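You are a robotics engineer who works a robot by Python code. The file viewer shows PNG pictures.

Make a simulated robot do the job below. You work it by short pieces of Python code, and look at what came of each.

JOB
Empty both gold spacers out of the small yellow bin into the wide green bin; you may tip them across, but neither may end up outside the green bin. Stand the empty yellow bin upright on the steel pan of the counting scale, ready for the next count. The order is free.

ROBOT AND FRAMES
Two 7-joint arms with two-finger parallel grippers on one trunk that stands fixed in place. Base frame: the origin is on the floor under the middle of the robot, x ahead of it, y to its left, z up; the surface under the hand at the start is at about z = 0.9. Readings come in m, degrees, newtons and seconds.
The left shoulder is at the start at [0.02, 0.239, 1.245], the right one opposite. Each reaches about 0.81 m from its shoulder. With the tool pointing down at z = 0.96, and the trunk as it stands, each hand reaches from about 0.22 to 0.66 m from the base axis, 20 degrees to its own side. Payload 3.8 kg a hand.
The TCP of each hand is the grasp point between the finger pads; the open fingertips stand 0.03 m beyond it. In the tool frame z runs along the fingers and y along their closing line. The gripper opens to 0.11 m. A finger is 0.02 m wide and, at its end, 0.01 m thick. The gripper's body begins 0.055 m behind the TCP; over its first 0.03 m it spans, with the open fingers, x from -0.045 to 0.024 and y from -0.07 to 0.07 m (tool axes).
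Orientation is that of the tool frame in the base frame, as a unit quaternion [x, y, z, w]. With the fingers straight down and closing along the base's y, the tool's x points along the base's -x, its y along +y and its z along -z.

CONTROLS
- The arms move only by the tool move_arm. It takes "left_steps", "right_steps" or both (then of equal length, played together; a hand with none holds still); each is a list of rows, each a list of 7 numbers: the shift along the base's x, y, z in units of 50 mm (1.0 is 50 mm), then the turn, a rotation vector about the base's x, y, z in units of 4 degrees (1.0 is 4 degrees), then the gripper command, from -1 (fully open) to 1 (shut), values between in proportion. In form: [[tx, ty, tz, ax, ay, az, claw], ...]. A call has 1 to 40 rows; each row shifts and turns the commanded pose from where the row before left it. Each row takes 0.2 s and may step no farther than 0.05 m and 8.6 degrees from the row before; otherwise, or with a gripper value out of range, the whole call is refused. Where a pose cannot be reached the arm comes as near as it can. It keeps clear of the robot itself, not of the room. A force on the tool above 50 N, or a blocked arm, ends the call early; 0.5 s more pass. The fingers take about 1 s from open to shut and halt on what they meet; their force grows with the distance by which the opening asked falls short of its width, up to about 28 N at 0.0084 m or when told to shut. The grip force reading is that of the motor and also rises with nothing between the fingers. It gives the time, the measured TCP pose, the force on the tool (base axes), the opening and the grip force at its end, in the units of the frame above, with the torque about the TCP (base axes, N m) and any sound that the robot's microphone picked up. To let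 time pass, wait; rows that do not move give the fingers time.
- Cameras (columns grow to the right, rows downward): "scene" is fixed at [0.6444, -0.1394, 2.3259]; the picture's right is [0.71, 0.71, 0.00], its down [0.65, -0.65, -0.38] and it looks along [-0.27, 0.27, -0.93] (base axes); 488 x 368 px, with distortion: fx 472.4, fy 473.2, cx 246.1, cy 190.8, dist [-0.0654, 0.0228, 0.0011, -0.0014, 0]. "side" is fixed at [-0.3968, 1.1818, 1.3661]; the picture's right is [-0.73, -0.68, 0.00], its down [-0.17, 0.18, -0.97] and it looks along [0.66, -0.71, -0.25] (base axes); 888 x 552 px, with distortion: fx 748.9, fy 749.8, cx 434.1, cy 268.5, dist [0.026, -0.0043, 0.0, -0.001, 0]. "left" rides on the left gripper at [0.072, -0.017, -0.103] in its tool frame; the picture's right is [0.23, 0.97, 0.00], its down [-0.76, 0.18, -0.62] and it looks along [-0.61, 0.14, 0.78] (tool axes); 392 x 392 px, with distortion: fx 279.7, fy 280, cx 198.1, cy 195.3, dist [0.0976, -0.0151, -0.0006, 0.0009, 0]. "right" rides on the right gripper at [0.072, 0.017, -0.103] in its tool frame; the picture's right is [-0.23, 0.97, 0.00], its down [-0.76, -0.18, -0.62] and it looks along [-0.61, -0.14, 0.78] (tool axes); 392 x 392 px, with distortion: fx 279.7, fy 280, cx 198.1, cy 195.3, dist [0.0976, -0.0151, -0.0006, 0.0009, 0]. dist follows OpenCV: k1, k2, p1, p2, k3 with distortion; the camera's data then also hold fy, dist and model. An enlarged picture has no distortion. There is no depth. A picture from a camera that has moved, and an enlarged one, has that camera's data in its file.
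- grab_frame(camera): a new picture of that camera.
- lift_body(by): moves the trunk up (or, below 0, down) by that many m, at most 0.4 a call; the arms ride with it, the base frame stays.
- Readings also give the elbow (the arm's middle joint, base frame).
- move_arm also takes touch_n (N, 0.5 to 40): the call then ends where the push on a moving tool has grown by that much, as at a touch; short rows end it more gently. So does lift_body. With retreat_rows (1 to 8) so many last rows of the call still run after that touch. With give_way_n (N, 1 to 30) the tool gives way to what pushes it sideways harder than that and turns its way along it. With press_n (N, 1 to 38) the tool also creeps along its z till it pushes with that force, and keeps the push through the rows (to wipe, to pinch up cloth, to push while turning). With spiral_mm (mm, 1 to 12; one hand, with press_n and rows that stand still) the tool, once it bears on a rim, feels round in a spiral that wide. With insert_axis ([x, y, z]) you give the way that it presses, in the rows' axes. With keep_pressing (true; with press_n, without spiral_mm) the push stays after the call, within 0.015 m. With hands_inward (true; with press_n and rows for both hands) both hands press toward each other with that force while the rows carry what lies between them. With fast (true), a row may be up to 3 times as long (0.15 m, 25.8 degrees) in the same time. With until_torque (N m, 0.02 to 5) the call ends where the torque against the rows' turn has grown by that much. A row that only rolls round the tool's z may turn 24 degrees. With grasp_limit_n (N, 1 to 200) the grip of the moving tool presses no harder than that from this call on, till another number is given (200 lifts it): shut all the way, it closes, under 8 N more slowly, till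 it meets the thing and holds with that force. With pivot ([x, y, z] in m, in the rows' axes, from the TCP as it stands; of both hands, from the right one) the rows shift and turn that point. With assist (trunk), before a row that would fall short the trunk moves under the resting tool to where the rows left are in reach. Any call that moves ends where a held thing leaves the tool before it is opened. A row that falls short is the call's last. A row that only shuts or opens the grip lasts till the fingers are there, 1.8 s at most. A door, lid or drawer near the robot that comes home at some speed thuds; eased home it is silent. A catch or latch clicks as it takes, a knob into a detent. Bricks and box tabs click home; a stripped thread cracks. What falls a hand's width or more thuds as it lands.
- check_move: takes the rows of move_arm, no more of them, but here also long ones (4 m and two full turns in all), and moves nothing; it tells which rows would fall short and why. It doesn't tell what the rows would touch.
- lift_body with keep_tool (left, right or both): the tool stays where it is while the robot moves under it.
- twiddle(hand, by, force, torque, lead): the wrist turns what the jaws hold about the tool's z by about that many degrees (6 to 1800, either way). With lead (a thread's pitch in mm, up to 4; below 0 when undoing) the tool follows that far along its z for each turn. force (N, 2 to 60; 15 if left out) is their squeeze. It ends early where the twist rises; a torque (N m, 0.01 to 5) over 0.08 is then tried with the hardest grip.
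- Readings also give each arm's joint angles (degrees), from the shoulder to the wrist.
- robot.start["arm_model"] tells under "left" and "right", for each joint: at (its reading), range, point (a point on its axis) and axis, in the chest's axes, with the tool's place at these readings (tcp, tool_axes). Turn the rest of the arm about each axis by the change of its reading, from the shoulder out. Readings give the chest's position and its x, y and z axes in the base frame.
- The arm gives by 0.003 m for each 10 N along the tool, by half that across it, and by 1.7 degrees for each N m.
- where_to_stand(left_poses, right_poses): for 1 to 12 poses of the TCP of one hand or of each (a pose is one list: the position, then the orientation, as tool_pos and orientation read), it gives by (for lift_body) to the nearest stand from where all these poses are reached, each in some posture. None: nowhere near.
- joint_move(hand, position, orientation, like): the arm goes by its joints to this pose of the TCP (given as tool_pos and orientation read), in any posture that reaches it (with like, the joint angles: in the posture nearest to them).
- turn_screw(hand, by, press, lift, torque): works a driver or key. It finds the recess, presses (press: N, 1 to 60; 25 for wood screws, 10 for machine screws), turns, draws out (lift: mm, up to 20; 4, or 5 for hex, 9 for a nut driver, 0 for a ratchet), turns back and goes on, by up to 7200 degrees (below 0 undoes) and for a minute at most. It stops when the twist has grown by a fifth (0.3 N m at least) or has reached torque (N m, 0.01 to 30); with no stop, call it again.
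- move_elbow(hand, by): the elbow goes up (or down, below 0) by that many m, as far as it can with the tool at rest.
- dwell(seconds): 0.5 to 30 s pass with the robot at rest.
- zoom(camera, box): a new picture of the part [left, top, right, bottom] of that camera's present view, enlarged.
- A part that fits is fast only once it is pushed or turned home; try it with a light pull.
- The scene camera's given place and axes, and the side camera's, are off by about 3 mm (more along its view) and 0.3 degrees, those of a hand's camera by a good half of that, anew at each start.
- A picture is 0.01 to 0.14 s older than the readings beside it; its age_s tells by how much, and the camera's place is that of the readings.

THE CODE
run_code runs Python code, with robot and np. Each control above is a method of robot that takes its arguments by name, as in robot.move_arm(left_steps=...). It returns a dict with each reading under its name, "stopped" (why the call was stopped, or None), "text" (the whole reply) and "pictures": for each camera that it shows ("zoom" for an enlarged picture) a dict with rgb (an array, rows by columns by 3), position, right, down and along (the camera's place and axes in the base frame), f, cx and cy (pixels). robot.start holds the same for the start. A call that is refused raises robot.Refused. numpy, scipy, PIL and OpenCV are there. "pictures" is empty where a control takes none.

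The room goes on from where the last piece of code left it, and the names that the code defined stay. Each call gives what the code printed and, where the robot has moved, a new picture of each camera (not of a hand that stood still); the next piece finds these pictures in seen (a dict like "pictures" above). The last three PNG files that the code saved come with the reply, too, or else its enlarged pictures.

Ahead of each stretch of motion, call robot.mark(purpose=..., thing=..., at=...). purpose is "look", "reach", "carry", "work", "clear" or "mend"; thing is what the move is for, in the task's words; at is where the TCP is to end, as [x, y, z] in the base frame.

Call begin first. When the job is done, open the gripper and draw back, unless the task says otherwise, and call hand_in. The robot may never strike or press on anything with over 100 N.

Request:
begin()

```text
The code runs in /workdir/runs/start0.
time_s: 0.0
left_tool_pos: [0.2903, 0.4298, 1.2509]
left_orientation: [0.0, 1.0, 0.0, 0.0]
left_ft_force: [-0.3, -0.2, -0.6]
left_ft_torque: [0.0, -0.02, -0.02]
left_grip_width: 0.1096
left_finger_force: 0.2
left_joint angles: [14.0, 113.7, 6.9, 114.7, 120.4, -98.8, 25.5]
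left_elbow: [0.0162, 0.5337, 1.3813]
right_tool_pos: [0.4178, 0.0551, 1.2159]
right_orientation: [0.0, 1.0, 0.0, 0.0]
right_ft_force: [0.2, 0.6, -0.4]
right_ft_torque: [0.01, 0.0, 0.02]
right_grip_width: 0.1102
right_finger_force: 0.1
right_joint angles: [109.3, 2.6, -86.2, 77.6, -72.0, 98.4, -103.0]
right_elbow: [0.3261, -0.2241, 1.3537]
trunk travel left (down, up): [-0.342, 0.228]
chest position: [0.0009, -0.0001, 1.2452]
chest axes: [[1.0, 0.0, 0.0], [0.0, 1.0, 0.0], [0.0, 0.0, 1.0]]
at 0 s; pictures: scene, right, left, side
```

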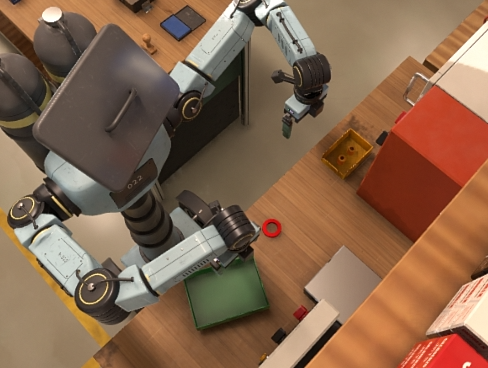

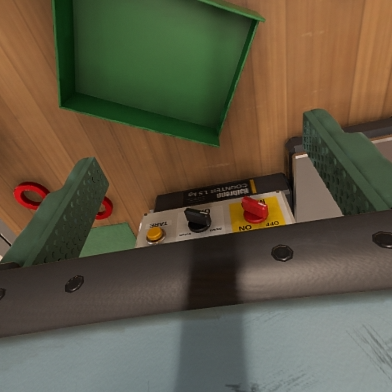

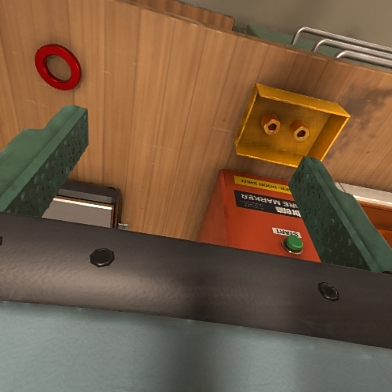

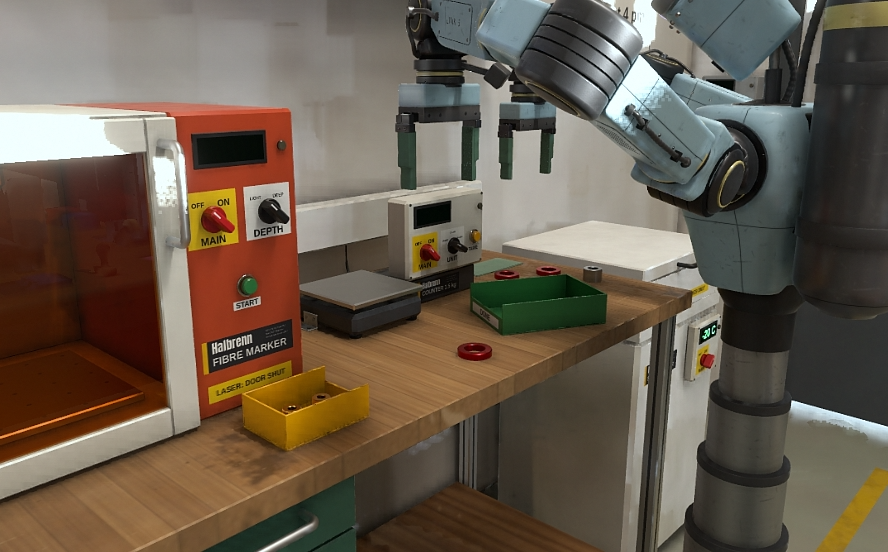

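```python
from PIL import Image
import cv2
print(robot.start.keys())
for k,v in robot.start['pictures'].items():
    print(k,{a:b for a,b in v.items() if a!='rgb'})
print(robot.start['arm_model'])
Z={}
Z['s_y']=robot.zoom(camera='side',box=[220,340,400,470])['pictures']['zoom']
Z['c_y']=robot.zoom(camera='scene',box=[305,115,390,190])['pictures']['zoom']
Z['l_y']=robot.zoom(camera='left',box=[220,65,365,185])['pictures']['zoom']
for k,v in Z.items():
    print(k,v['rgb'].shape,{a:b for a,b in v.items() if a!='rgb'})
```

```text
dict_keys(['stopped', 'text', 'time_s', 'left_tool_pos', 'left_orientation', 'left_ft_force', 'left_ft_torque', 'left_grip_width', 'left_finger_force', 'left_joint angles', 'left_elbow', 'right_tool_pos', 'right_orientation', 'right_ft_force', 'right_ft_torque', 'right_grip_width', 'right_finger_force', 'right_joint angles', 'right_elbow', 'trunk travel left (down, up)', 'chest position', 'chest axes', 'pictures', 'arm_model'])
scene {'position': array([ 0.6444, -0.1394,  2.3259]), 'right': array([0.7074, 0.7068, 0.    ]), 'down': array([ 0.6538, -0.6543, -0.3799]), 'along': array([-0.2685,  0.2687, -0.925 ]), 'f': 472.4, 'cx': 246.1, 'cy': 190.8, 'fy': 473.2, 'dist': array([-0.0654,  0.0228,  0.0011, -0.0014,  0.    ]), 'model': 'radial', 'age_s': 0.055}
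right {'position': array([0.3442, 0.0722, 1.3215]), 'right': array([2.267e-01, 9.740e-01, 8.000e-04]), 'down': array([ 0.7618, -0.1779,  0.6229]), 'along': array([ 0.6068, -0.1405, -0.7823]), 'f': 279.7, 'cx': 198.1, 'cy': 195.3, 'fy': 280.0, 'dist': array([ 0.0976, -0.0151, -0.0006,  0.0009,  0.    ]), 'model': 'radial', 'age_s': 0.051}
left {'position': array([0.2178, 0.4135, 1.3541]), 'right': array([-2.282e-01,  9.736e-01,  5.000e-04]), 'down': array([0.7614, 0.1781, 0.6233]), 'along': array([ 0.6068,  0.1425, -0.7819]), 'f': 279.7, 'cx': 198.1, 'cy': 195.3, 'fy': 280.0, 'dist': array([ 0.0976, -0.0151, -0.0006,  0.0009,  0.    ]), 'model': 'radial', 'age_s': 0.04}
side {'position': array([-0.3968,  1.1818,  1.3661]), 'right': array([-0.7346, -0.6785,  0.    ]), 'down': array([-0.1689,  0.1829, -0.9685]), 'along': array([ 0.6572, -0.7114, -0.2489]), 'f': 748.9, 'cx': 434.1, 'cy': 268.5, 'fy': 749.8, 'dist': array([ 0.026 , -0.0043,  0.    , -0.001 ,  0.    ]), 'model': 'radial', 'age_s': 0.074}
{'left': {'at': [14.04, 113.74, 6.89, 114.65, 120.38, -98.77, 25.54], 'range': [[-66.0, 170.0], [-23.0, 147.0], [-147.0, 147.0], [2.0, 144.0], [-164.0, 164.0], [-115.0, 115.0], [-172.0, 172.0]], 'point': [[0.02, 0.1698, 0.0], [0.02, 0.2388, 0.0], [0.0106, 0.3273, 0.0378], [0.0162, 0.5325, 0.1362], [0.1101, 0.516, 0.1655], [0.2906, 0.4298, 0.1964], [0.2906, 0.4298, 0.1414]], 'axis': [[0.0, -1.0, 0.0], [0.9701, 0.0, 0.2426], [0.0977, -0.9154, -0.3906], [0.3367, 0.3997, -0.8525], [-0.8919, 0.4257, -0.1527], [-0.4307, -0.9025, -0.0001], [-0.0002, 0.0, 1.0]], 'slides': [False, False, False, False, False, False, False], 'tcp': [0.2906, 0.4298, 0.0064], 'tool_axes': [[-1.0, -0.0005, -0.0002], [-0.0005, 1.0, 0.0], [0.0002, 0.0, -1.0]]}, 'right': {'at': [109.29, 2.59, -86.18, 77.6, -72.01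, 98.41, -103.0], 'range': [[-66.0, 170.0], [-23.0, 147.0], [-147.0, 147.0], [2.0, 144.0], [-164.0, 164.0], [-115.0, 115.0], [-172.0, 172.0]], 'point': [[0.02, -0.1698, 0.0], [0.02, -0.2388, 0.0], [0.1112, -0.2432, 0.0319], [0.3246, -0.2239, 0.1087], [0.3729, -0.1398, 0.1317], [0.418, 0.0553, 0.1615], [0.418, 0.0553, 0.1065]], 'axis': [[0.0, -1.0, 0.0], [0.3304, 0.0, -0.9438], [0.9429, -0.0452, 0.3301], [-0.3325, -0.0665, 0.9407], [0.2226, 0.9638, 0.1468], [-0.9743, 0.2251, -0.0002], [0.0003, 0.0005, -1.0]], 'slides': [False, False, False, False, False, False, False], 'tcp': [0.418, 0.0554, -0.0285], 'tool_axes': [[-1.0, 0.0002, -0.0003], [0.0002, 1.0, 0.0005], [0.0003, 0.0005, -1.0]]}}
s_y (549, 888, 3) {'position': array([-0.3968,  1.1818,  1.3661]), 'right': array([-0.7346, -0.6785,  0.    ]), 'down': array([-0.1689,  0.1829, -0.9685]), 'along': array([ 0.6572, -0.7114, -0.2489]), 'f': 3174.1, 'cx': 968.2, 'cy': -301.9, 'age_s': 0.074}
c_y (372, 488, 3) {'position': array([ 0.6444, -0.1394,  2.3259]), 'right': array([0.7074, 0.7068, 0.    ]), 'down': array([ 0.6538, -0.6543, -0.3799]), 'along': array([-0.2685,  0.2687, -0.925 ]), 'f': 2329.2, 'cx': -259.5, 'cy': 376.5, 'age_s': 0.055}
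l_y (392, 392, 3) {'position': array([0.2178, 0.4135, 1.3541]), 'right': array([-2.282e-01,  9.736e-01,  5.000e-04]), 'down': array([0.7614, 0.1781, 0.6233]), 'along': array([ 0.6068,  0.1425, -0.7819]), 'f': 781.9, 'cx': -59.9, 'cy': 387.9, 'age_s': 0.04}
at 0 s; pictures: 002_zoom.png, 003_zoom.png, 004_zoom.png
```

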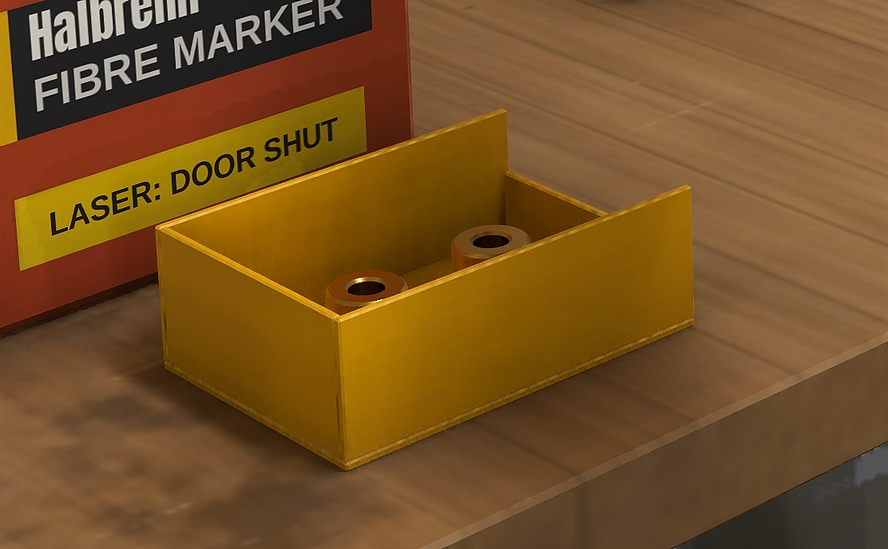

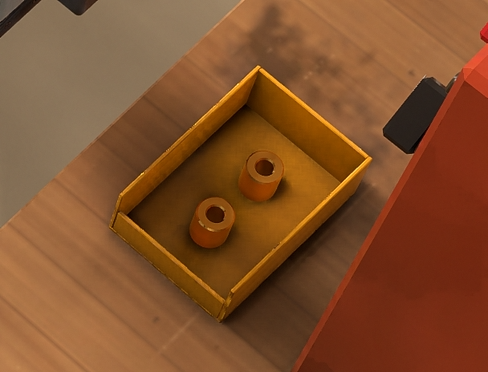

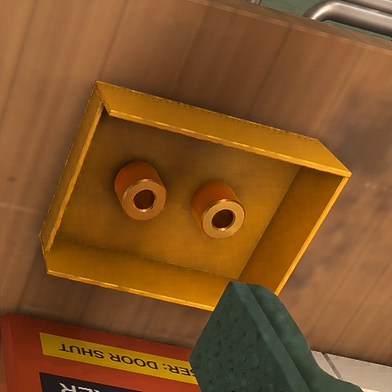

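```python
Z['s_g']=robot.zoom(camera='side',box=[440,245,630,370])['pictures']['zoom']
Z['s_s']=robot.zoom(camera='side',box=[280,230,470,350])['pictures']['zoom']
Z['c_g']=robot.zoom(camera='scene',box=[170,210,400,368])['pictures']['zoom']
for k,v in Z.items():
    print(k,v['rgb'].shape,{a:b for a,b in v.items() if a in('f','cx','cy')})
```

```text
s_y (549, 888, 3) {'f': 3174.1, 'cx': 968.2, 'cy': -301.9}
c_y (372, 488, 3) {'f': 2329.2, 'cx': -259.5, 'cy': 376.5}
l_y (392, 392, 3) {'f': 781.9, 'cx': -59.9, 'cy': 387.9}
s_g (549, 888, 3) {'f': 3295.7, 'cx': 0.2, 'cy': 103.2}
s_s (549, 888, 3) {'f': 3431.6, 'cx': 714.1, 'cy': 176.2}
c_g (372, 488, 3) {'f': 988.6, 'cx': 160.4, 'cy': -21.8}
at 0 s; pictures: 005_zoom.png, 006_zoom.png, 007_zoom.png
```

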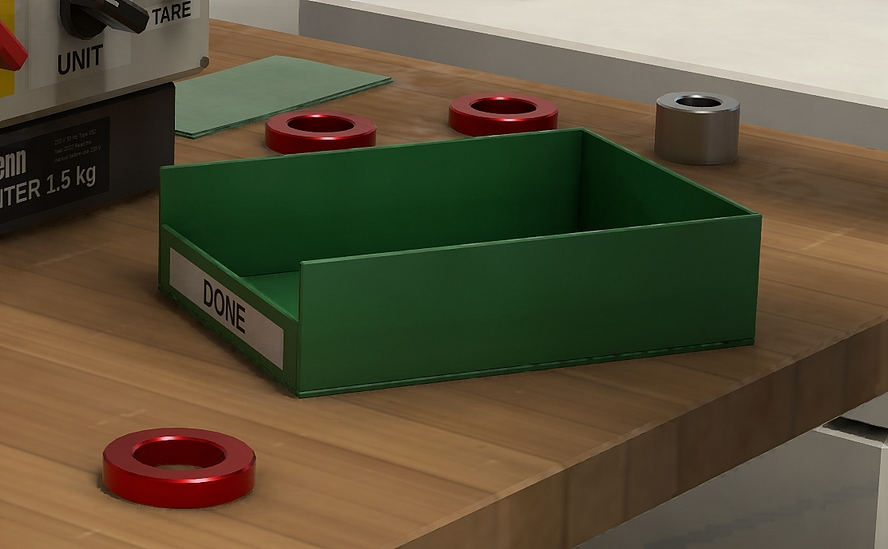

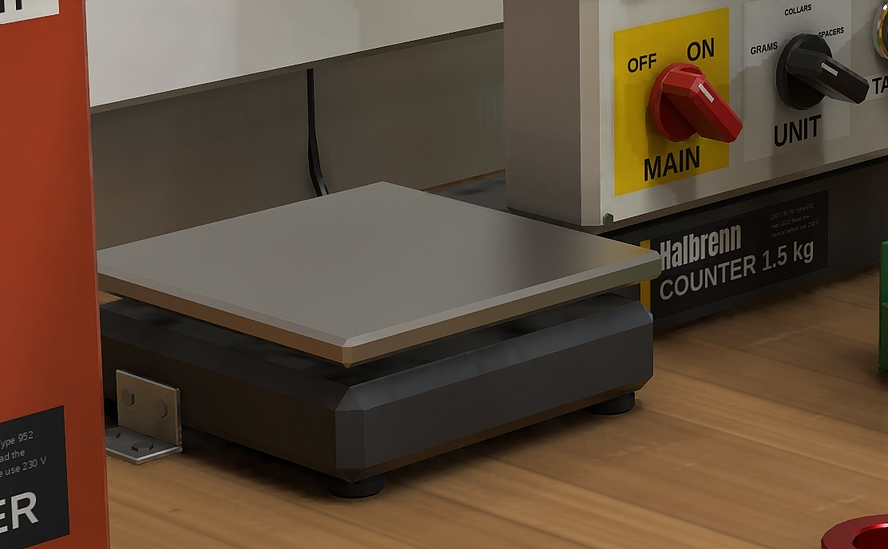

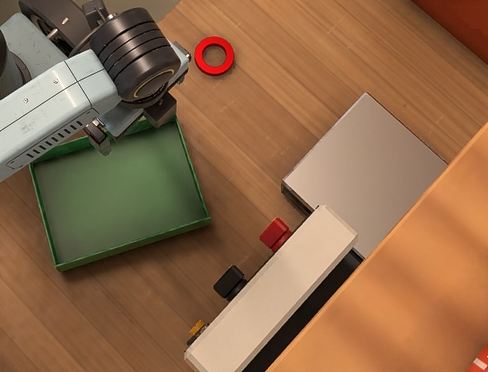

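```python
def ray(p,u,v):
    if 'dist' in p and p.get('dist') is not None:
        K=np.array([[p['f'],0,p['cx']],[0,p.get('fy',p['f']),p['cy']],[0,0,1]])
        x,y=cv2.undistortPoints(np.array([[[u,v]]],float),K,np.array(p['dist']))[0,0]
    else:
        x=(u-p['cx'])/p['f']; y=(v-p['cy'])/p.get('fy',p['f'])
    d=np.array(p['along'])+x*np.array(p['right'])+y*np.array(p['down'])
    return np.array(p['position']),d/np.linalg.norm(d)
def tri(*obs):
    A=np.zeros((3,3));b=np.zeros(3);R=[ray(*o) for o in obs]
    for o,d in R:
        M=np.eye(3)-np.outer(d,d);A+=M;b+=M@o
    X=np.linalg.solve(A,b)
    return X.round(4),[round(float(np.linalg.norm(np.cross(X-o,d))),4) for o,d in R]
def onz(p,u,v,z):
    o,d=ray(p,u,v);return (o+d*(z-o[2])/d[2]).round(4)
def proj(p,X):
    d=np.array(X)-p['position'];x=d@p['right']/(d@p['along']);y=d@p['down']/(d@p['along'])
    if 'dist' in p:
        k1,k2,p1,p2,k3=p['dist'];r=x*x+y*y;s=1+k1*r+k2*r*r
        x,y=x*s+2*p1*x*y+p2*(r+2*x*x),y*s+p1*(r+2*y*y)+2*p2*x*y
    return np.array([p['cx']+p['f']*x,p['cy']+p.get('fy',p['f'])*y])
sy,cy,ly=Z['s_y'],Z['c_y'],Z['l_y']
print('A',tri((sy,339,319),(cy,258,66),(ly,351,174)))
print('B',tri((sy,157,227),(cy,372,159)))
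print('C',tri((sy,504,110),(cy,230,294),(ly,48,272)))
print('D',tri((sy,690,186),(cy,120,195),(ly,105,110)))
print('Ab',tri((sy,346,470),(ly,319,139)))
print('Db',tri((sy,694,324),(ly,97,82),(cy,110,226)))
print('sp1',tri((sy,366,287),(cy,264,166),(ly,224,218)))
print('sp2',tri((sy,490,240),(cy,215,213),(ly,144,199)))
print('lipC',tri((sy,508,173),(ly,42,238)))
sg,ss,cg=Z['s_g'],Z['s_s'],Z['c_g']
R0=robot.start['pictures']['right']
print('green')
print(tri((sg,161,168),(cg,210,220),(R0,264,19)))
print(tri((sg,583,129),(cg,57,268),(R0,60,107)))
for n,uv in dict(a=(161,168),b=(583,129),c=(761,214),d=(301,262)).items(): print(n,onz(sg,*uv,0.955))
for n,uv in dict(a=(159,290),c=(754,344),d=(299,398)).items(): print(n,onz(sg,*uv,0.9))
for uv in [(210,220),(57,268),(29,166),(176,118)]: print(onz(cg,*uv,0.955))
for uv in [(264,19),(219,146),(60,107)]: print(onz(R0,*uv,0.955))
print('pan')
print(tri((ss,346,345),(cg,366,93)))
print(tri((ss,660,254),(cg,283,181)))
```

```text
A (array([0.3337, 0.6683, 0.9511]), [0.0008, 0.0018, 0.0022])
B (array([0.4314, 0.6671, 0.9501]), [0.0001, 0.0001])
C (array([0.4296, 0.5273, 0.95  ]), [0.0006, 0.0021, 0.0024])
D (array([0.3321, 0.5283, 0.9502]), [0.0008, 0.0014, 0.0017])
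Ab (array([0.3339, 0.6699, 0.9016]), [0.0013, 0.0013])
Db (array([0.3314, 0.5303, 0.9018]), [0.0017, 0.0027, 0.0011])
sp1 (array([0.3815, 0.6236, 0.9309]), [0.0007, 0.0014, 0.0017])
sp2 (array([0.3811, 0.5734, 0.9308]), [0.0007, 0.0013, 0.0016])
lipC (array([0.4251, 0.5271, 0.9256]), [0.0026, 0.0026])
green
(array([0.4846, 0.0976, 0.9588]), [0.0256, 0.0747, 0.0853])
(array([ 0.4428, -0.1364,  0.9572]), [0.0037, 0.0025, 0.0014])
a [0.5514 0.045  0.955 ]
b [ 0.4463 -0.1485  0.955 ]
c [ 0.3071 -0.0771  0.955 ]
d [0.4127 0.1184 0.955 ]
a [0.5425 0.0561 0.9   ]
c [ 0.2985 -0.0623  0.9   ]
d [0.4026 0.1308 0.9   ]
[0.546  0.0547 0.955 ]
[ 0.4449 -0.1355  0.955 ]
[ 0.3168 -0.07    0.955 ]
[0.4134 0.123  0.955 ]
[0.4064 0.1315 0.955 ]
[0.5457 0.0571 0.955 ]
[ 0.4439 -0.1362  0.955 ]
pan
(array([0.5805, 0.3365, 0.9679]), [0.0002, 0.0002])
(array([0.5803, 0.1603, 0.9687]), [0.0014, 0.0014])
at 0 s; pictures: none, as the robot has not moved
```

```python
Z['s_h']=robot.zoom(camera='side',box=[340,0,640,200])['pictures']['zoom']
Z['s_m']=robot.zoom(camera='side',box=[100,160,420,430])['pictures']['zoom']
Z['c_m']=robot.zoom(camera='scene',box=[310,70,488,250])['pictures']['zoom']
for k in ['s_h','s_m','c_m']:
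    v=Z[k];print(k,v['rgb'].shape,{a:b for a,b in v.items() if a in('f','cx','cy')})
for uv in [(346,340),(657,252),(383,182),(100,250)]: print(onz(ss,*uv,0.970))
```

```text
s_h (549, 888, 3) {'f': 2067.5, 'cx': 289.9, 'cy': 737.9}
s_m (549, 888, 3) {'f': 1527.3, 'cx': 796.8, 'cy': 220.7}
c_m (372, 488, 3) {'f': 958.7, 'cx': -33.3, 'cy': 250.4}
[0.5802 0.3364 0.97  ]
[0.5787 0.1617 0.97  ]
[0.7538 0.1611 0.97  ]
[0.756  0.3212 0.97  ]
at 0 s; pictures: 008_zoom.png, 009_zoom.png, 010_zoom.png
```

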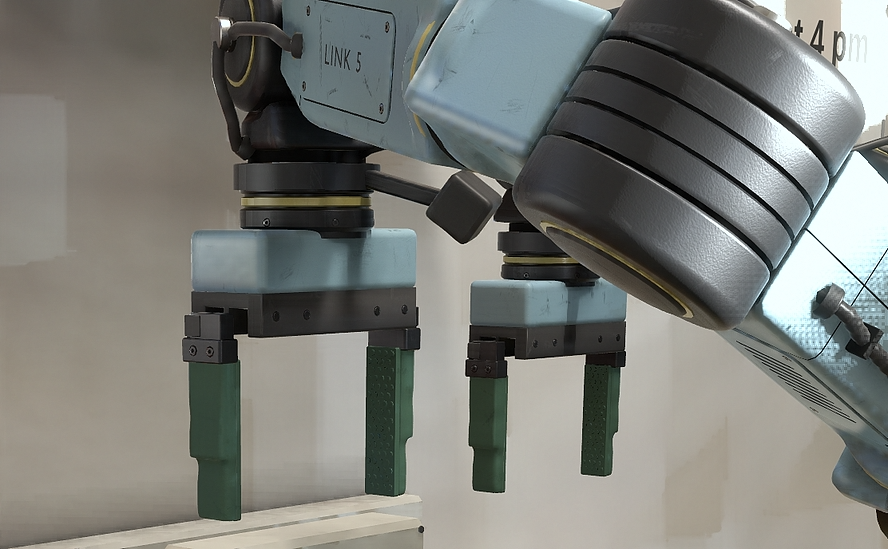

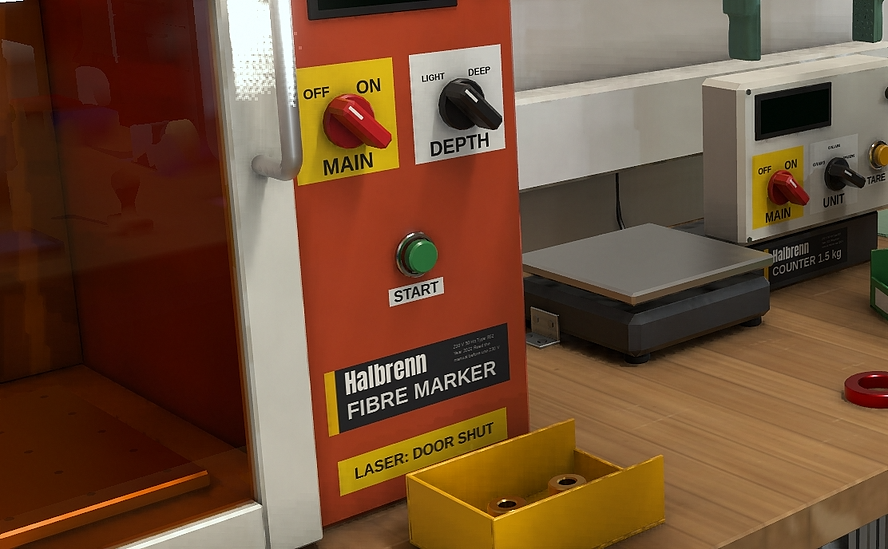

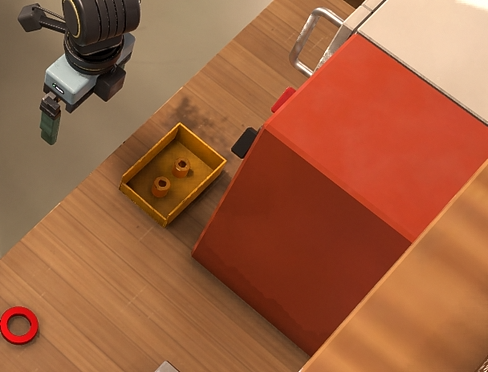

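```python
sm,cm=Z['s_m'],Z['c_m'];L0=robot.start['pictures']['left'];S0=robot.start['pictures']['side'];C0=robot.start['pictures']['scene']
print('machine foot',onz(cm,192,256,0.901),'top',tri((cm,264,128),(S0,290,110)))
print('start',tri((sm,423,257),(L0,295,245)))
print('depth knob',tri((sm,495,120),(cm,234,149)))
print('display top corner',tri((sm,742,88),(cg,322,206)))
print('scale main knob',tri((sm,803,199),(cg,262,237),(R0,258,212)))
print('scale unit knob',tri((sm,861,182),(cg,215,285),(R0,197,215)))
print('ring',tri((sg,180,452),(cg,214,55)))
from scipy.optimize import least_squares
def box(p,sx,sy_,top):
    cx,cy_,yaw,w,l,z0,h=p[:7];c,s=np.cos(yaw),np.sin(yaw)
    return np.array([cx+c*sx*w/2-s*sy_*l/2,cy_+s*sx*w/2+c*sy_*l/2,z0+h*top])
obs=[(0,-1,1,1,338,320),(0,1,1,1,155,227),(0,1,-1,1,502,109),(0,-1,-1,1,691,186),(0,-1,1,0,346,471),(0,1,1,0,164,367),(0,-1,-1,0,694,325),
(1,-1,1,1,258,66),(1,1,1,1,372,159),(1,1,-1,1,231,294),(1,-1,-1,1,120,195),(1,-1,-1,0,109,226),(1,1,-1,0,220,321),
(2,-1,1,1,352,174),(2,1,-1,1,48,273),(2,-1,-1,0,97,81),(2,-1,1,0,319,139)]
cams=[sy,cy,ly]
def res(p):
    r=[]
    for c,a,b,t,u,v in obs: r+=list(proj(cams[c],box(p,a,b,t))+p[7+2*c:9+2*c]-[u,v])
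    r+=list(p[7:9]/18)+list(p[9:11]/13)+list(p[11:13]/4)
    return r
f=least_squares(res,[.38,.6,0,.1,.14,.9,.05]+[0]*6,x_scale=[.01]*7+[5]*6);print(f.x.round(4),np.round(f.fun,1))
YB=f.x[:7]
obs=[(0,1,1,1,160,168),(0,1,-1,1,583,128),(0,-1,-1,1,762,214),(0,-1,1,1,301,263),(0,1,1,0,159,291),(0,-1,-1,0,754,345),(0,-1,1,0,299,398),
(1,1,1,1,211,220),(1,1,-1,1,56,269),(1,-1,-1,1,28,166),(2,1,1,1,219,146),(2,1,-1,1,60,107),(2,-1,1,1,264,19)]
cams=[sg,cg,R0]
f=least_squares(res,[.42,.0,-.49,.157,.216,.9,.055]+[0]*6,x_scale=[.01]*7+[5]*6);print(f.x.round(4),np.round(f.fun,1))
GB=f.x[:7]
```

```text
machine foot [0.4931 0.5229 0.901 ] top (array([0.4926, 0.5191, 1.3179]), [0.0014, 0.0014])
start (array([0.4806, 0.6143, 1.0828]), [0.0034, 0.0034])
depth knob (array([0.4613, 0.5595, 1.1707]), [0.0005, 0.0005])
display top corner (array([0.6412, 0.1378, 1.1214]), [0.0007, 0.0007])
scale main knob (array([0.6159, 0.0854, 1.0136]), [0.0104, 0.0075, 0.0159])
scale unit knob (array([ 0.6123, -0.0016,  1.0114]), [0.006, 0.006, 0.0109])
ring (array([0.3783, 0.2398, 0.9119]), [0.0006, 0.0006])
[ 0.3836  0.6007 -0.0166  0.0993  0.1395  0.9008  0.0491 10.3123 -0.2098
 -5.9892 -0.3664 -0.6645  0.7253] [-0.1  1.1 -0.  -0.2  0.4 -0.4 -0.7  0.6  0.  -0.5  0.8  0.7 -0.4 -1.2
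  0.8 -0.6  0.   0.4  2.  -1.4 -0.6 -1.  -0.6  0.7 -1.6  2.   0.6 -0.6
  0.4  0.8 -0.3 -0.7 -0.7  0.5  0.6 -0.  -0.5 -0.  -0.2  0.2]
[ 4.20700e-01  1.00000e-03 -4.81400e-01  1.55200e-01  2.20500e-01
  8.92700e-01  5.96000e-02  6.54030e+00 -1.66536e+01  6.38900e-01
  8.20050e+00 -2.08930e+00  4.98270e+00] [ 0.5  0.7  1.6 -1.4 -1.5 -0.6  0.8  1.5  0.   1.2 -1.2 -2.7 -0.3  1.5
  0.8  1.5  0.1  2.4 -0.9 -4.   1.1  0.2 -1.1 -0.4  0.2 -0.   0.4 -0.9
  0.   0.6 -0.5  1.2]
at 0 s; pictures: none, as the robot has not moved
```

```python
from scipy.spatial.transform import Rotation as Ro, Slerp
from scipy.interpolate import PchipInterpolator, CubicSpline
Rz=lambda d:Ro.from_euler('z',d,degrees=True); Rx=lambda d:Ro.from_euler('x',d,degrees=True)
STD=Ro.from_quat([0,1,0,0])
AL=50
RT=Rx(AL)*Rz(90)*STD       # tool in bin frame
TB=np.array([0,-0.018,0.036])  # TCP in bin frame (origin bottom centre)
PB=np.array([0,0.0698,0.049])  # pouring edge in bin frame
def from_P(P,yaw,th):
    Rb=Rz(yaw)*Rx(-th); return np.array(P)+Rb.apply(TB-PB), Rb*RT
def from_O(O,yaw,th=0):
    Rb=Rz(yaw)*Rx(-th); return np.array(O)+Rb.apply(TB), Rb*RT
def rows_of(poses,g):
    rows=[]
    for i,((p0,r0),(p1,r1)) in enumerate(zip(poses[:-1],poses[1:])):
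        gi=g[i] if hasattr(g,'__len__') else g
        rows.append([float(x) for x in list((p1-p0)/0.05)+list((r1*r0.inv()).as_rotvec(degrees=True)/4)+[gi]])
    return rows
def pose(r,h='left'): return np.array(r[h+'_tool_pos']),Ro.from_quat(r[h+'_orientation'])
st=robot.start
G=from_O([0.383,0.600,0.901],-0.9)
PRE=(G[0]+np.array([0,-0.055,0.06]),G[1])
for yw in (-10,-27):
    seq=[pose(st),PRE,G,from_O([0.383,0.55,0.985],-1),from_P([0.40,0.2,1.04],yw*.6,10),from_P([0.415,0.0,1.01],yw,50),from_P([0.415,-0.02,0.975],yw,90),from_P([0.415,-0.02,0.95],yw,125),from_P([0.415,-0.02,0.96],yw,140),
      from_P([0.47,0.05,1.04],yw-15,60),from_O([0.62,0.249,1.01],-85),from_O([0.667,0.249,0.97],-90)]
    r=robot.check_move(left_steps=rows_of(seq,-1),right_steps=[[-0.07/.05,-0.36/.05,0,0,0,0,-1]]+[[0,0,0,0,0,0,-1]]*(len(seq)-2))
    print(yw,r['text'])
# own model
AM=st['arm_model']['left']
def fk(q,chest=np.array(st['chest position'])):
    R=Ro.identity();t=np.zeros(3);pts=[]
    for i in range(7):
        p=np.array(AM['point'][i]);a=np.array(AM['axis'][i]);pts.append(R.apply(p)+t+chest)
        Ri=Ro.from_rotvec(a/np.linalg.norm(a)*np.radians(q[i]-AM['at'][i]))
        t=R.apply(p-Ri.apply(p))+t;R=R*Ri
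    return R.apply(AM['tcp'])+t+chest,R*STD,pts
lo,hi=np.array(AM['range']).T
def ik(P,q0):
    def f(q):
        p,R,_=fk(q);return np.r_[(p-P[0])*1000,(R*P[1].inv()).as_rotvec(degrees=True)*3,(q-q0)*0.02]
    s=least_squares(f,np.clip(q0,lo+1.1,hi-1.1),bounds=(lo+1,hi-1));return s.x,np.linalg.norm(s.fun[:6])
q=np.array(AM['at'])
for a,b in zip(seq[:-1],seq[1:]):
    sl=Slerp([0,1],Ro.concatenate([a[1],b[1]]))
    for s in np.linspace(0,1,5)[1:]: q,e=ik((a[0]+(b[0]-a[0])*s,sl(s)),q)
    print(b[0].round(3),q.round(0),round(e,1),fk(q)[2][3].round(3),fk(q)[2][5].round(3))
```

```text
-10 every row is in reach
-27 every row is in reach
[0.383 0.527 0.997] [-56. 127.  17. 109.  61. -82. 148.] 0.0 [0.204 0.491 1.334] [0.38  0.381 1.119]
[0.383 0.582 0.937] [-65. 128.  13.  98.  58. -69. 149.] 0.0 [0.219 0.487 1.306] [0.38  0.436 1.059]
[0.383 0.532 1.021] [-49. 130.  12. 111.  65. -79. 146.] 0.0 [0.199 0.483 1.36 ] [0.38  0.386 1.143]
[0.375 0.115 1.042] [-65. 146.  63. 129.  85. -83. 162.] 92.3 [0.282 0.397 1.352] [0.322 0.122 1.243]
[ 0.385 -0.059  1.069] [-65. 146.  67. 123.  99. -45. 148.] 127.9 [0.282 0.396 1.354] [0.345 0.117 1.268]
[ 0.409 -0.032  1.063] [-65. 146.  55. 113. 144. -30. 108.] 76.8 [0.283 0.399 1.349] [0.402 0.154 1.225]
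[0.433 0.015 1.029] [-65. 146.  48. 109. 163. -31.  89.] 109.4 [0.283 0.401 1.346] [0.424 0.183 1.198]
[0.442 0.032 1.026] [-65. 146.  48. 107. 163. -33.  91.] 146.8 [0.282 0.403 1.345] [0.431 0.188 1.2  ]
[0.433 0.009 1.11 ] [-65. 146.  69. 110. 115. -55. 117.] 75.0 [0.282 0.396 1.355] [0.406 0.131 1.296]
[0.602 0.247 1.046] [-65. 146.  39. 100.  39. -43. 105.] 0.0 [0.282 0.404 1.342] [0.457 0.235 1.168]
[0.649 0.249 1.006] [-65. 146.  32.  93.  34. -24. 106.] 41.1 [0.282 0.406 1.339] [0.48  0.281 1.153]
at 0 s; pictures: scene, side
```

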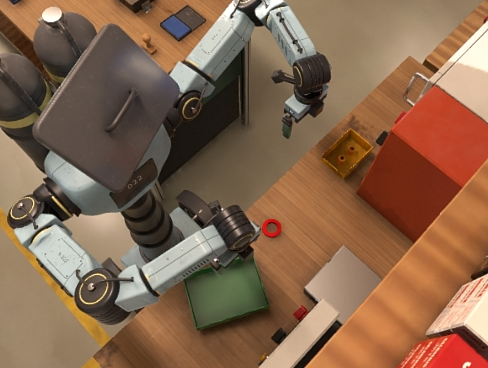

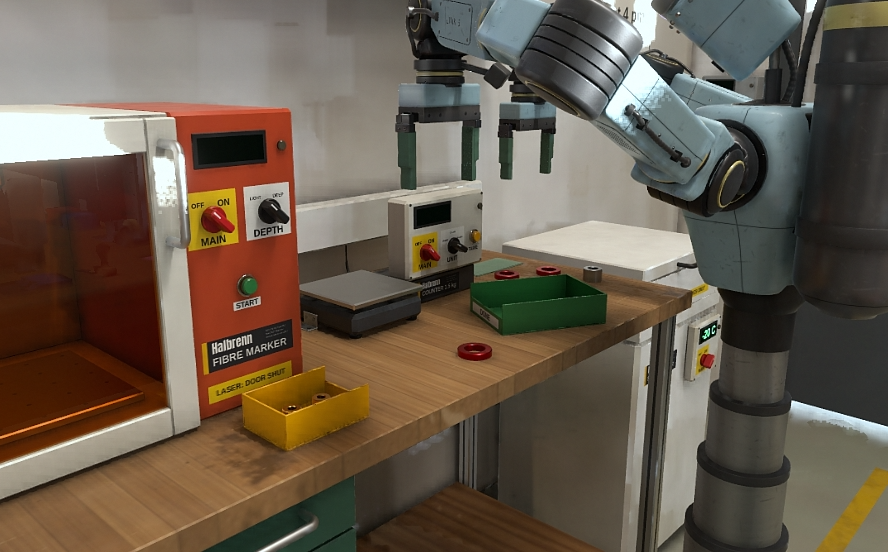

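```python
print({k:v for k,v in r.items() if k!='pictures'})
rng=np.random.default_rng(0)
def ik0(P,q0):
    def f(q):
        p,R,_=fk(q);return np.r_[(p-P[0])*1000,(R*P[1].inv()).as_rotvec(degrees=True)*3]
    s=least_squares(f,np.clip(q0,lo+1.1,hi-1.1),bounds=(lo+1,hi-1),max_nfev=25);return s.x,np.linalg.norm(s.fun[:6])
import time
t0=time.time()
for i in [2,4,5,7,11]:
    sols=[]
    for k in range(14):
        q,e=ik0(seq[i],rng.uniform(lo,hi))
        if e<1: sols.append(q)
    print(i,seq[i][0].round(3))
    for q in sorted(sols,key=lambda q:q[0]): print('   ',q.round(0),fk(q)[2][3].round(2))
    if time.time()-t0>40: break
```

```text
{'stopped': None, 'text': 'every row is in reach', 'every row is in reach': ''}
2 [0.383 0.582 0.937]
    [  34.   70.  -53.   98. -155.   98.  -63.] [0.11 0.53 1.14]
    [  41.  -16.   63.   98.  115.   57. -152.] [0.24 0.18 1.01]
    [  94.   -9.  130.   98.   31.    1. -118.] [0.34 0.21 1.25]
    [  94.   -9.  130.   98. -163.   -1.   75.] [0.34 0.21 1.25]
4 [0.375 0.115 1.042]
    [  96.   13. -106.  110.  -97.  114.  -11.] [0.34 0.28 1.27]
    [  97.   13. -107.  110.  -96.  113.  -11.] [0.34 0.28 1.27]
    [  98.   13. -109.  110.   85. -111.  169.] [0.34 0.28 1.28]
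5 [ 0.385 -0.059  1.069]
    [  74.    2.  -70.   93.   74. -110.  148.] [0.33 0.22 1.17]
7 [0.433 0.015 1.029]
    [ 65.  29. -79.  75. 146. -70.  88.] [0.29 0.37 1.13]
    [ 68.  30. -84.  76. -30.  69. -95.] [0.3  0.37 1.14]
    [ 73.  30. -92.  76. -22.  67. -99.] [0.3  0.37 1.16]
    [  99.   18. -140.   76. -154.  -67.   50.] [0.33 0.32 1.27]
11 [0.649 0.249 1.006]
    [ 37.  13. -13.  85.  10. -70.  13.] [0.23 0.3  1.01]
    [ 43.  27. -33.  85.  20. -65.  30.] [0.24 0.37 1.05]
    [  88.   41. -107.   85.   38.  -44.   75.] [0.28 0.43 1.23]
    [ 108.   29. -143.   85.   37.  -30.  104.] [0.31 0.38 1.31]
at 0 s; pictures: none, as the robot has not moved
```

```python
AX=np.array(AM['axis']);AX/=np.linalg.norm(AX,axis=1)[:,None];PT=np.array(AM['point']);AT=np.array(AM['at'])
def sp1(a,u,v):
    u=u-a*(a@u);v=v-a*(a@v);return np.arctan2(a@np.cross(u,v),u@v)
def rot(a,t):
    K=np.array([[0,-a[2],a[1]],[a[2],0,-a[0]],[-a[1],a[0],0]]);return np.eye(3)+np.sin(t)*K+(1-np.cos(t))*K@K
def dec(R,a1,a2,a3):
    u=a3;v=R@a3;c=a1@a2
    al=(c*(a2@u)-a1@v)/(c*c-1);be=(c*(a1@v)-a2@u)/(c*c-1);x=np.cross(a1,a2)
    g=np.sqrt(max(0,(1-al*al-be*be-2*al*be*c)/(x@x)));out=[]
    for s in(1,-1):
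        z=al*a1+be*a2+s*g*x;t2=sp1(a2,u,z);t1=sp1(a1,z,v)
        R3=(rot(a1,t1)@rot(a2,t2)).T@R;out.append(np.degrees([t1,t2,sp1(a3,a2,R3@a2)]))
    return out
wrap=lambda a:(a+180)%360-180
Q4=np.linspace(14,150,400);W4=np.array([PT[3]+rot(AX[3],np.radians(a-AT[3]))@(PT[5]-PT[3])-PT[1] for a in Q4]);D4=np.linalg.norm(W4,axis=1)
def ik_sw(P,phi,cz=1.2452):
    Rt=P[1].as_matrix();W=P[0]-0.19*Rt[:,2]-PT[1]-[0.001,0,cz];d=np.linalg.norm(W)
    if d>D4.max(): return []
    q4=np.interp(-d,-D4,Q4);R4=rot(AX[3],np.radians(q4-AT[3]));w0=PT[3]+R4@(PT[5]-PT[3])-PT[1];w0/=np.linalg.norm(w0)
    e0=PT[3]-PT[1];e0=e0-w0*(w0@e0);e0/=np.linalg.norm(e0);w=W/d
    up=np.array([0,0,1.])-w*w[2];up/=np.linalg.norm(up);e=rot(w,-np.radians(phi))@up  # phi 0 up, 90 to the left
    R3=np.c_[w,e,np.cross(w,e)]@np.c_[w0,e0,np.cross(w0,e0)].T
    Rw=(R3@R4).T@Rt@STD.as_matrix().T
    return [wrap(np.r_[a+AT[:3],q4,b+AT[4:]]) for a in dec(R3,*AX[:3]) for b in dec(Rw,*AX[4:])]
PH=np.arange(-30,181,5)
def fmap(path,cz=1.2452):
    print(' '*24,''.join('|' if p%30==0 else ' ' for p in PH))
    for P in path:
        s='';s2=''
        for ph in PH:
            ok=[q for q in ik_sw(P,ph,cz) if np.all(q>lo+1) and np.all(q<hi-1)]
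            def ch(o):
                a=any(q[1]>90 for q in o);b=any(q[1]<=90 for q in o);return '#' if a and b else 'H' if a else 'L' if b else '.'
            s+=ch([q for q in ok if q[5]<0]);s2+=ch([q for q in ok if q[5]>=0])
        print('%-24s'%str(P[0].round(2)),s,' ',s2)
def dense(seq,n=3):
    out=[seq[0]]
    for a,b in zip(seq[:-1],seq[1:]):
        sl=Slerp([0,1],Ro.concatenate([a[1],b[1]]))
        out+=[(a[0]+(b[0]-a[0])*s,sl(s)) for s in np.linspace(0,1,n+1)[1:]]
    return out
fmap(dense(seq))
```

```text
|     |     |     |     |     |     |     |
[0.29 0.43 1.25]         LLL............HHHHHHHHHHHH................   LLLL.............HHHHHHHHHH................
[0.32 0.46 1.17]         LLL..........HHHHHHHHHHHHHHL...............   LLLLL........HHHHHHHHHHHHHHL...............
[0.35 0.49 1.08]         LL.........HHHHHHHHHHHH#LLLL...............   LL.........HHHHHHHHHHHH#LLLL...............
[0.38 0.53 1.  ]         ...........HHHHHHHLLLLLLLL...........LLLLLL   ...........HHHHHHHLLLLLLLL...........LLLLLL
[0.38 0.55 0.98]         ..........HHHHHHH.LLLLLLLLLLLLLLLLLLLLLLLLL   ..........HHHHHHH.LLLLLLLLLL.......LLLLLLLL
[0.38 0.56 0.96]         .........HHHHHHH..LLLLLLLLLLLLLLLLLLLLLLLLL   .........HHHHHHH..LLLLLLLLL........LLLLLLLL
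[0.38 0.58 0.94]         .........HHHH....LLLLLLLLLLLLLLLLLLLLLLLLLL   .........HHHH....LLLLLLLLLL........LLLLLLLL
[0.38 0.57 0.96]         .........HHHHHHHH.LLLLLLLLLLLLLLLLLLLLLLLLL   .........HHHHHHHH.LLLLLLLLL........LLLLLLLL
[0.38 0.55 0.99]         ..........HHHHHHHHLLLLLLLLLLL......LLLLLLLL   ..........HHHHHHHHLLLLLLLLLL.......LLLLLLLL
[0.38 0.53 1.02]         ...........HHHHHHHH#LLLLLL............LLLLL   ...........HHHHHHHH#LLLLLL............LLLLL
[0.38 0.39 1.03]         ..............HHH#LLLL.....................   ..............HHH#LLLL.....................
[0.38 0.25 1.04]         ..............LLLLLLLL.....................   ..............LLLLLLLL.....................
[0.38 0.11 1.04]         .........LLLLLLLLLLLLL.....................   .........LLLLLLLLLLLLL.....................
[0.38 0.06 1.05]         ........LLLLLLLLLLLLLLLLL..................   ........LLLLLLLLLLLLLLLLL..................
[ 0.38 -0.    1.06]      ........LLLLLLLLLLLLLLLLLLL................   ........LLLLLLLLLLLLLLLLLLL................
[ 0.38 -0.06  1.07]      .........LLLLLLLLLLLLLLLLLLLLLL............   ........LLLLLLLLLLLLLLLLLLLLLLL............
[ 0.39 -0.05  1.07]      ...........LLLLLLLLLLLLLLLLLLLLLLL.........   ..........LLLLLLLLLLLLLLLLLLLLLLLL.........
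[ 0.4  -0.04  1.06]      ..............LLLLLLLLLLLLLLLLLLLLLL.......   ...........LLLLLLLLLLLLLLLLLLLLLLLLL.......
[ 0.41 -0.03  1.06]      .................LLLLLLLLLLLLLLLLLLLLLL....   ............LLLLLLLLLLLLLLLLLLLLLLLLLLL....
[ 0.42 -0.02  1.05]      .............L.....LLLLLLLLLLLLLLLLLLLLLL..   .............LLLLLLLLLLLLLLLLLLLLLLLLLLLL..
[ 0.43 -0.    1.04]      ..............LL.....LLLLLLLLLLLLLLLLLLLLL.   ..............LLLLLLLLLLLLLLLLLLLLLLLLLLLL.
[0.43 0.02 1.03]         ..............LLL......LLLLLLLLLLLLLLLLLLLL   ..............LLLLLLLLLLLLLLLLLLLLLLLLLLLLL
[0.44 0.02 1.03]         ..............LLLL......LLLLLLLLLLLLLLLLLLL   ..............LLLLLLLLLLLLLLLLLLLLLLLLLLLLL
[0.44 0.03 1.03]         ..............LLLL.......LLLLLLLLLLLLLLLLLL   ..............LLLLLLLLLLLLLLLLLLLLLLLLLLLLL
[0.44 0.03 1.03]         ..............LLLLL.......LLLLLLLLLLLLLLLLL   ..............LLLLLLLLLLLLLLLLLLLLLLLLLLLLL
[0.44 0.02 1.05]         ..............L......LLLLLLLLLLLLLLLLLLL...   ..............LLLLLLLLLLLLLLLLLLLLLLLLLL...
[0.44 0.02 1.08]         ................LLLLLLLLLLLLLLLLLLLL.......   .............LLLLLLLLLLLLLLLLLLLLLLL.......
[0.43 0.01 1.11]         ...........LLLLLLLLLLLLLLLLLLLL............   ...........LLLLLLLLLLLLLLLLLLLL............
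[0.49 0.09 1.09]         ............LLLLLLLLLLLLLLLLLLL............   ............LLLLLLLLLLLLLLLLLLL............
[0.55 0.17 1.07]         ..............LLLLLLLLLLLLLLLLLLLLLLLLLLLLL   ..............LLLLLLLLLLLLLLLLLLLLLL.......
[0.6  0.25 1.05]         ...............L#LLLLLLLLLLLLLLLLLLLLLLLLLL   ...............L#LLLLLLLLLLLLLLLLL.........
[0.62 0.25 1.03]         ...............LLLLLLLLLLLLLLLLLLLLLLLLLLLL   ...............LLLLLLLLLLLLLLLLLLL.........
[0.63 0.25 1.02]         ...............LLLLLLLLLLLLLLLLLLLLLLLLLLLL   ...............LLLLLLLLLLLLLLLLLLLL........
[0.65 0.25 1.01]         ...............LLLLLLLLLLLLLLLLLLLLLLLLLLLL   ...............LLLLLLLLLLLLLLLLLLLL........
at 0 s; pictures: none, as the robot has not moved
```

```python
def ease(n,a=0.25,b=0.25):
    t=(np.arange(n)+0.5)/n
    v=np.minimum(1,np.minimum(t/a if a else 1,(1-t)/b if b else 1))*np.ones(n);v=np.sin(v*np.pi/2)
    return np.r_[0,np.cumsum(v)/v.sum()].clip(0,1)
def line(a,b,n,**k):
    sl=Slerp([0,1],Ro.concatenate([a[1],b[1]]));return [(a[0]+(b[0]-a[0])*s,sl(s)) for s in ease(n,**k)]
def mx(rows):
    a=np.array(rows);return len(rows),(np.linalg.norm(a[:,:3],axis=1).max()*.05).round(4),(np.linalg.norm(a[:,3:6],axis=1).max()*4).round(2)
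PRE=(G[0]+np.array([-0.001,-0.055,0.055]),G[1])
RP=(np.array([0.36,-0.30,1.216]),STD)
Lr=rows_of(line(pose(st),PRE,17),-1);Rr=rows_of(line(pose(st,'right'),RP,17),-1)
print(mx(Lr),mx(Rr))
c=robot.check_move(left_steps=Lr,right_steps=Rr);print(c['text'])
if 'every row is in reach' in c['text']:
    robot.mark(purpose='reach',thing='small yellow bin',at=[float(x) for x in G[0]])
    r=robot.move_arm(left_steps=Lr,right_steps=Rr);print(r['text'])
```

```text
(17, np.float64(0.0209), np.float64(7.14)) (17, np.float64(0.0258), np.float64(0.0))
every row is in reach
time_s: 4.0
left_tool_pos: [0.3827, 0.5271, 0.9918]
left_orientation: [-0.635, 0.645, 0.298, 0.302]
left_ft_force: [-0.9, -0.9, -0.7]
left_ft_torque: [-0.03, 0.02, -0.03]
left_grip_width: 0.1096
left_finger_force: 0.1
left_joint angles: [-58.0, 126.0, 19.5, 108.9, 60.1, -82.9, 147.4]
left_elbow: [0.202, 0.494, 1.3252]
right_tool_pos: [0.3617, -0.2992, 1.2164]
right_orientation: [0.0, 1.0, 0.0, 0.0]
right_ft_force: [-0.4, 0.5, 0.1]
right_ft_torque: [0.01, 0.0, -0.02]
right_grip_width: 0.1102
right_finger_force: 0.1
right_joint angles: [108.3, 63.5, -81.4, 115.3, -71.2, 108.6, -124.4]
right_elbow: [0.1801, -0.5125, 1.303]
left joints allow a turn about the tool's z of: [330.0, -30.0]
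right joints allow a turn about the tool's z of: [300.0, -50.0]
trunk travel left (down, up): [-0.342, 0.228]
chest position: [0.0008, -0.0002, 1.2451]
chest axes: [[1.0, -0.0001, 0.0001], [0.0001, 1.0, 0.0001], [-0.0001, -0.0001, 1.0]]
at 4 s; pictures: scene, right, left, side
```

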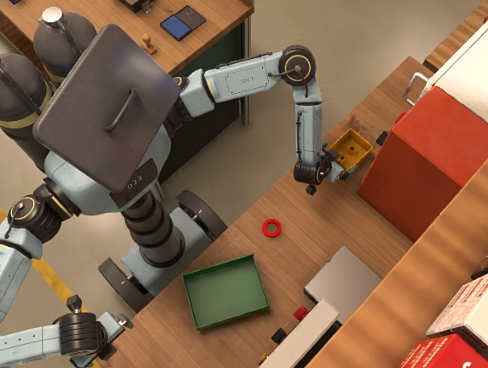

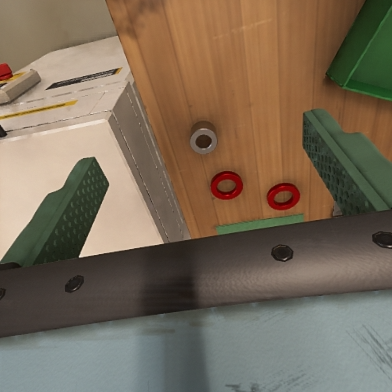

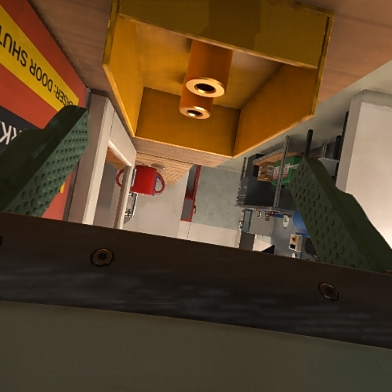

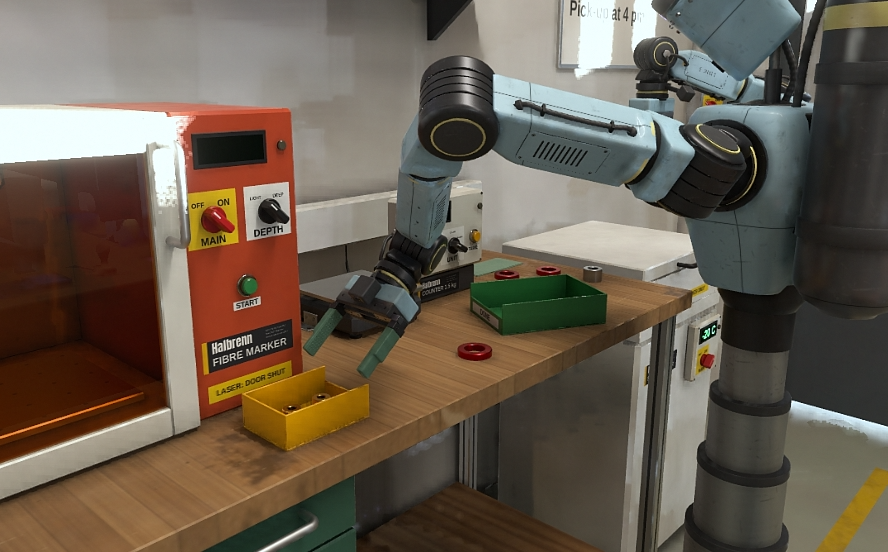

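```python
cur=pose(r)
za=robot.zoom(camera='left',box=[50,30,190,170])['pictures']['zoom']
zb=robot.zoom(camera='left',box=[210,60,350,200])['pictures']['zoom']
zc=robot.zoom(camera='scene',box=[300,120,385,195])['pictures']['zoom']
def overlay(p,name,sc=2):
    im=cv2.resize(p['rgb'],None,fx=sc,fy=sc,interpolation=cv2.INTER_CUBIC).copy()
    for a in(-1,1):
        for b in(-1,1):
            u=proj(p,box(YB,a,b,1));cv2.circle(im,tuple(int(round((x+.5)*sc-.5)) for x in u),3,(0,255,255),1)
            u=proj(p,cur[0]+cur[1].apply([0.01*a,0.0548*b,0.03]));cv2.circle(im,tuple(int(round((x+.5)*sc-.5)) for x in u),3,(255,0,255),1)
    Image.fromarray(im).save(name)
overlay(za,'a.png');overlay(zb,'b.png');overlay(zc,'c.png')
```

```text
at 4 s; pictures: a.png, b.png, c.png
```

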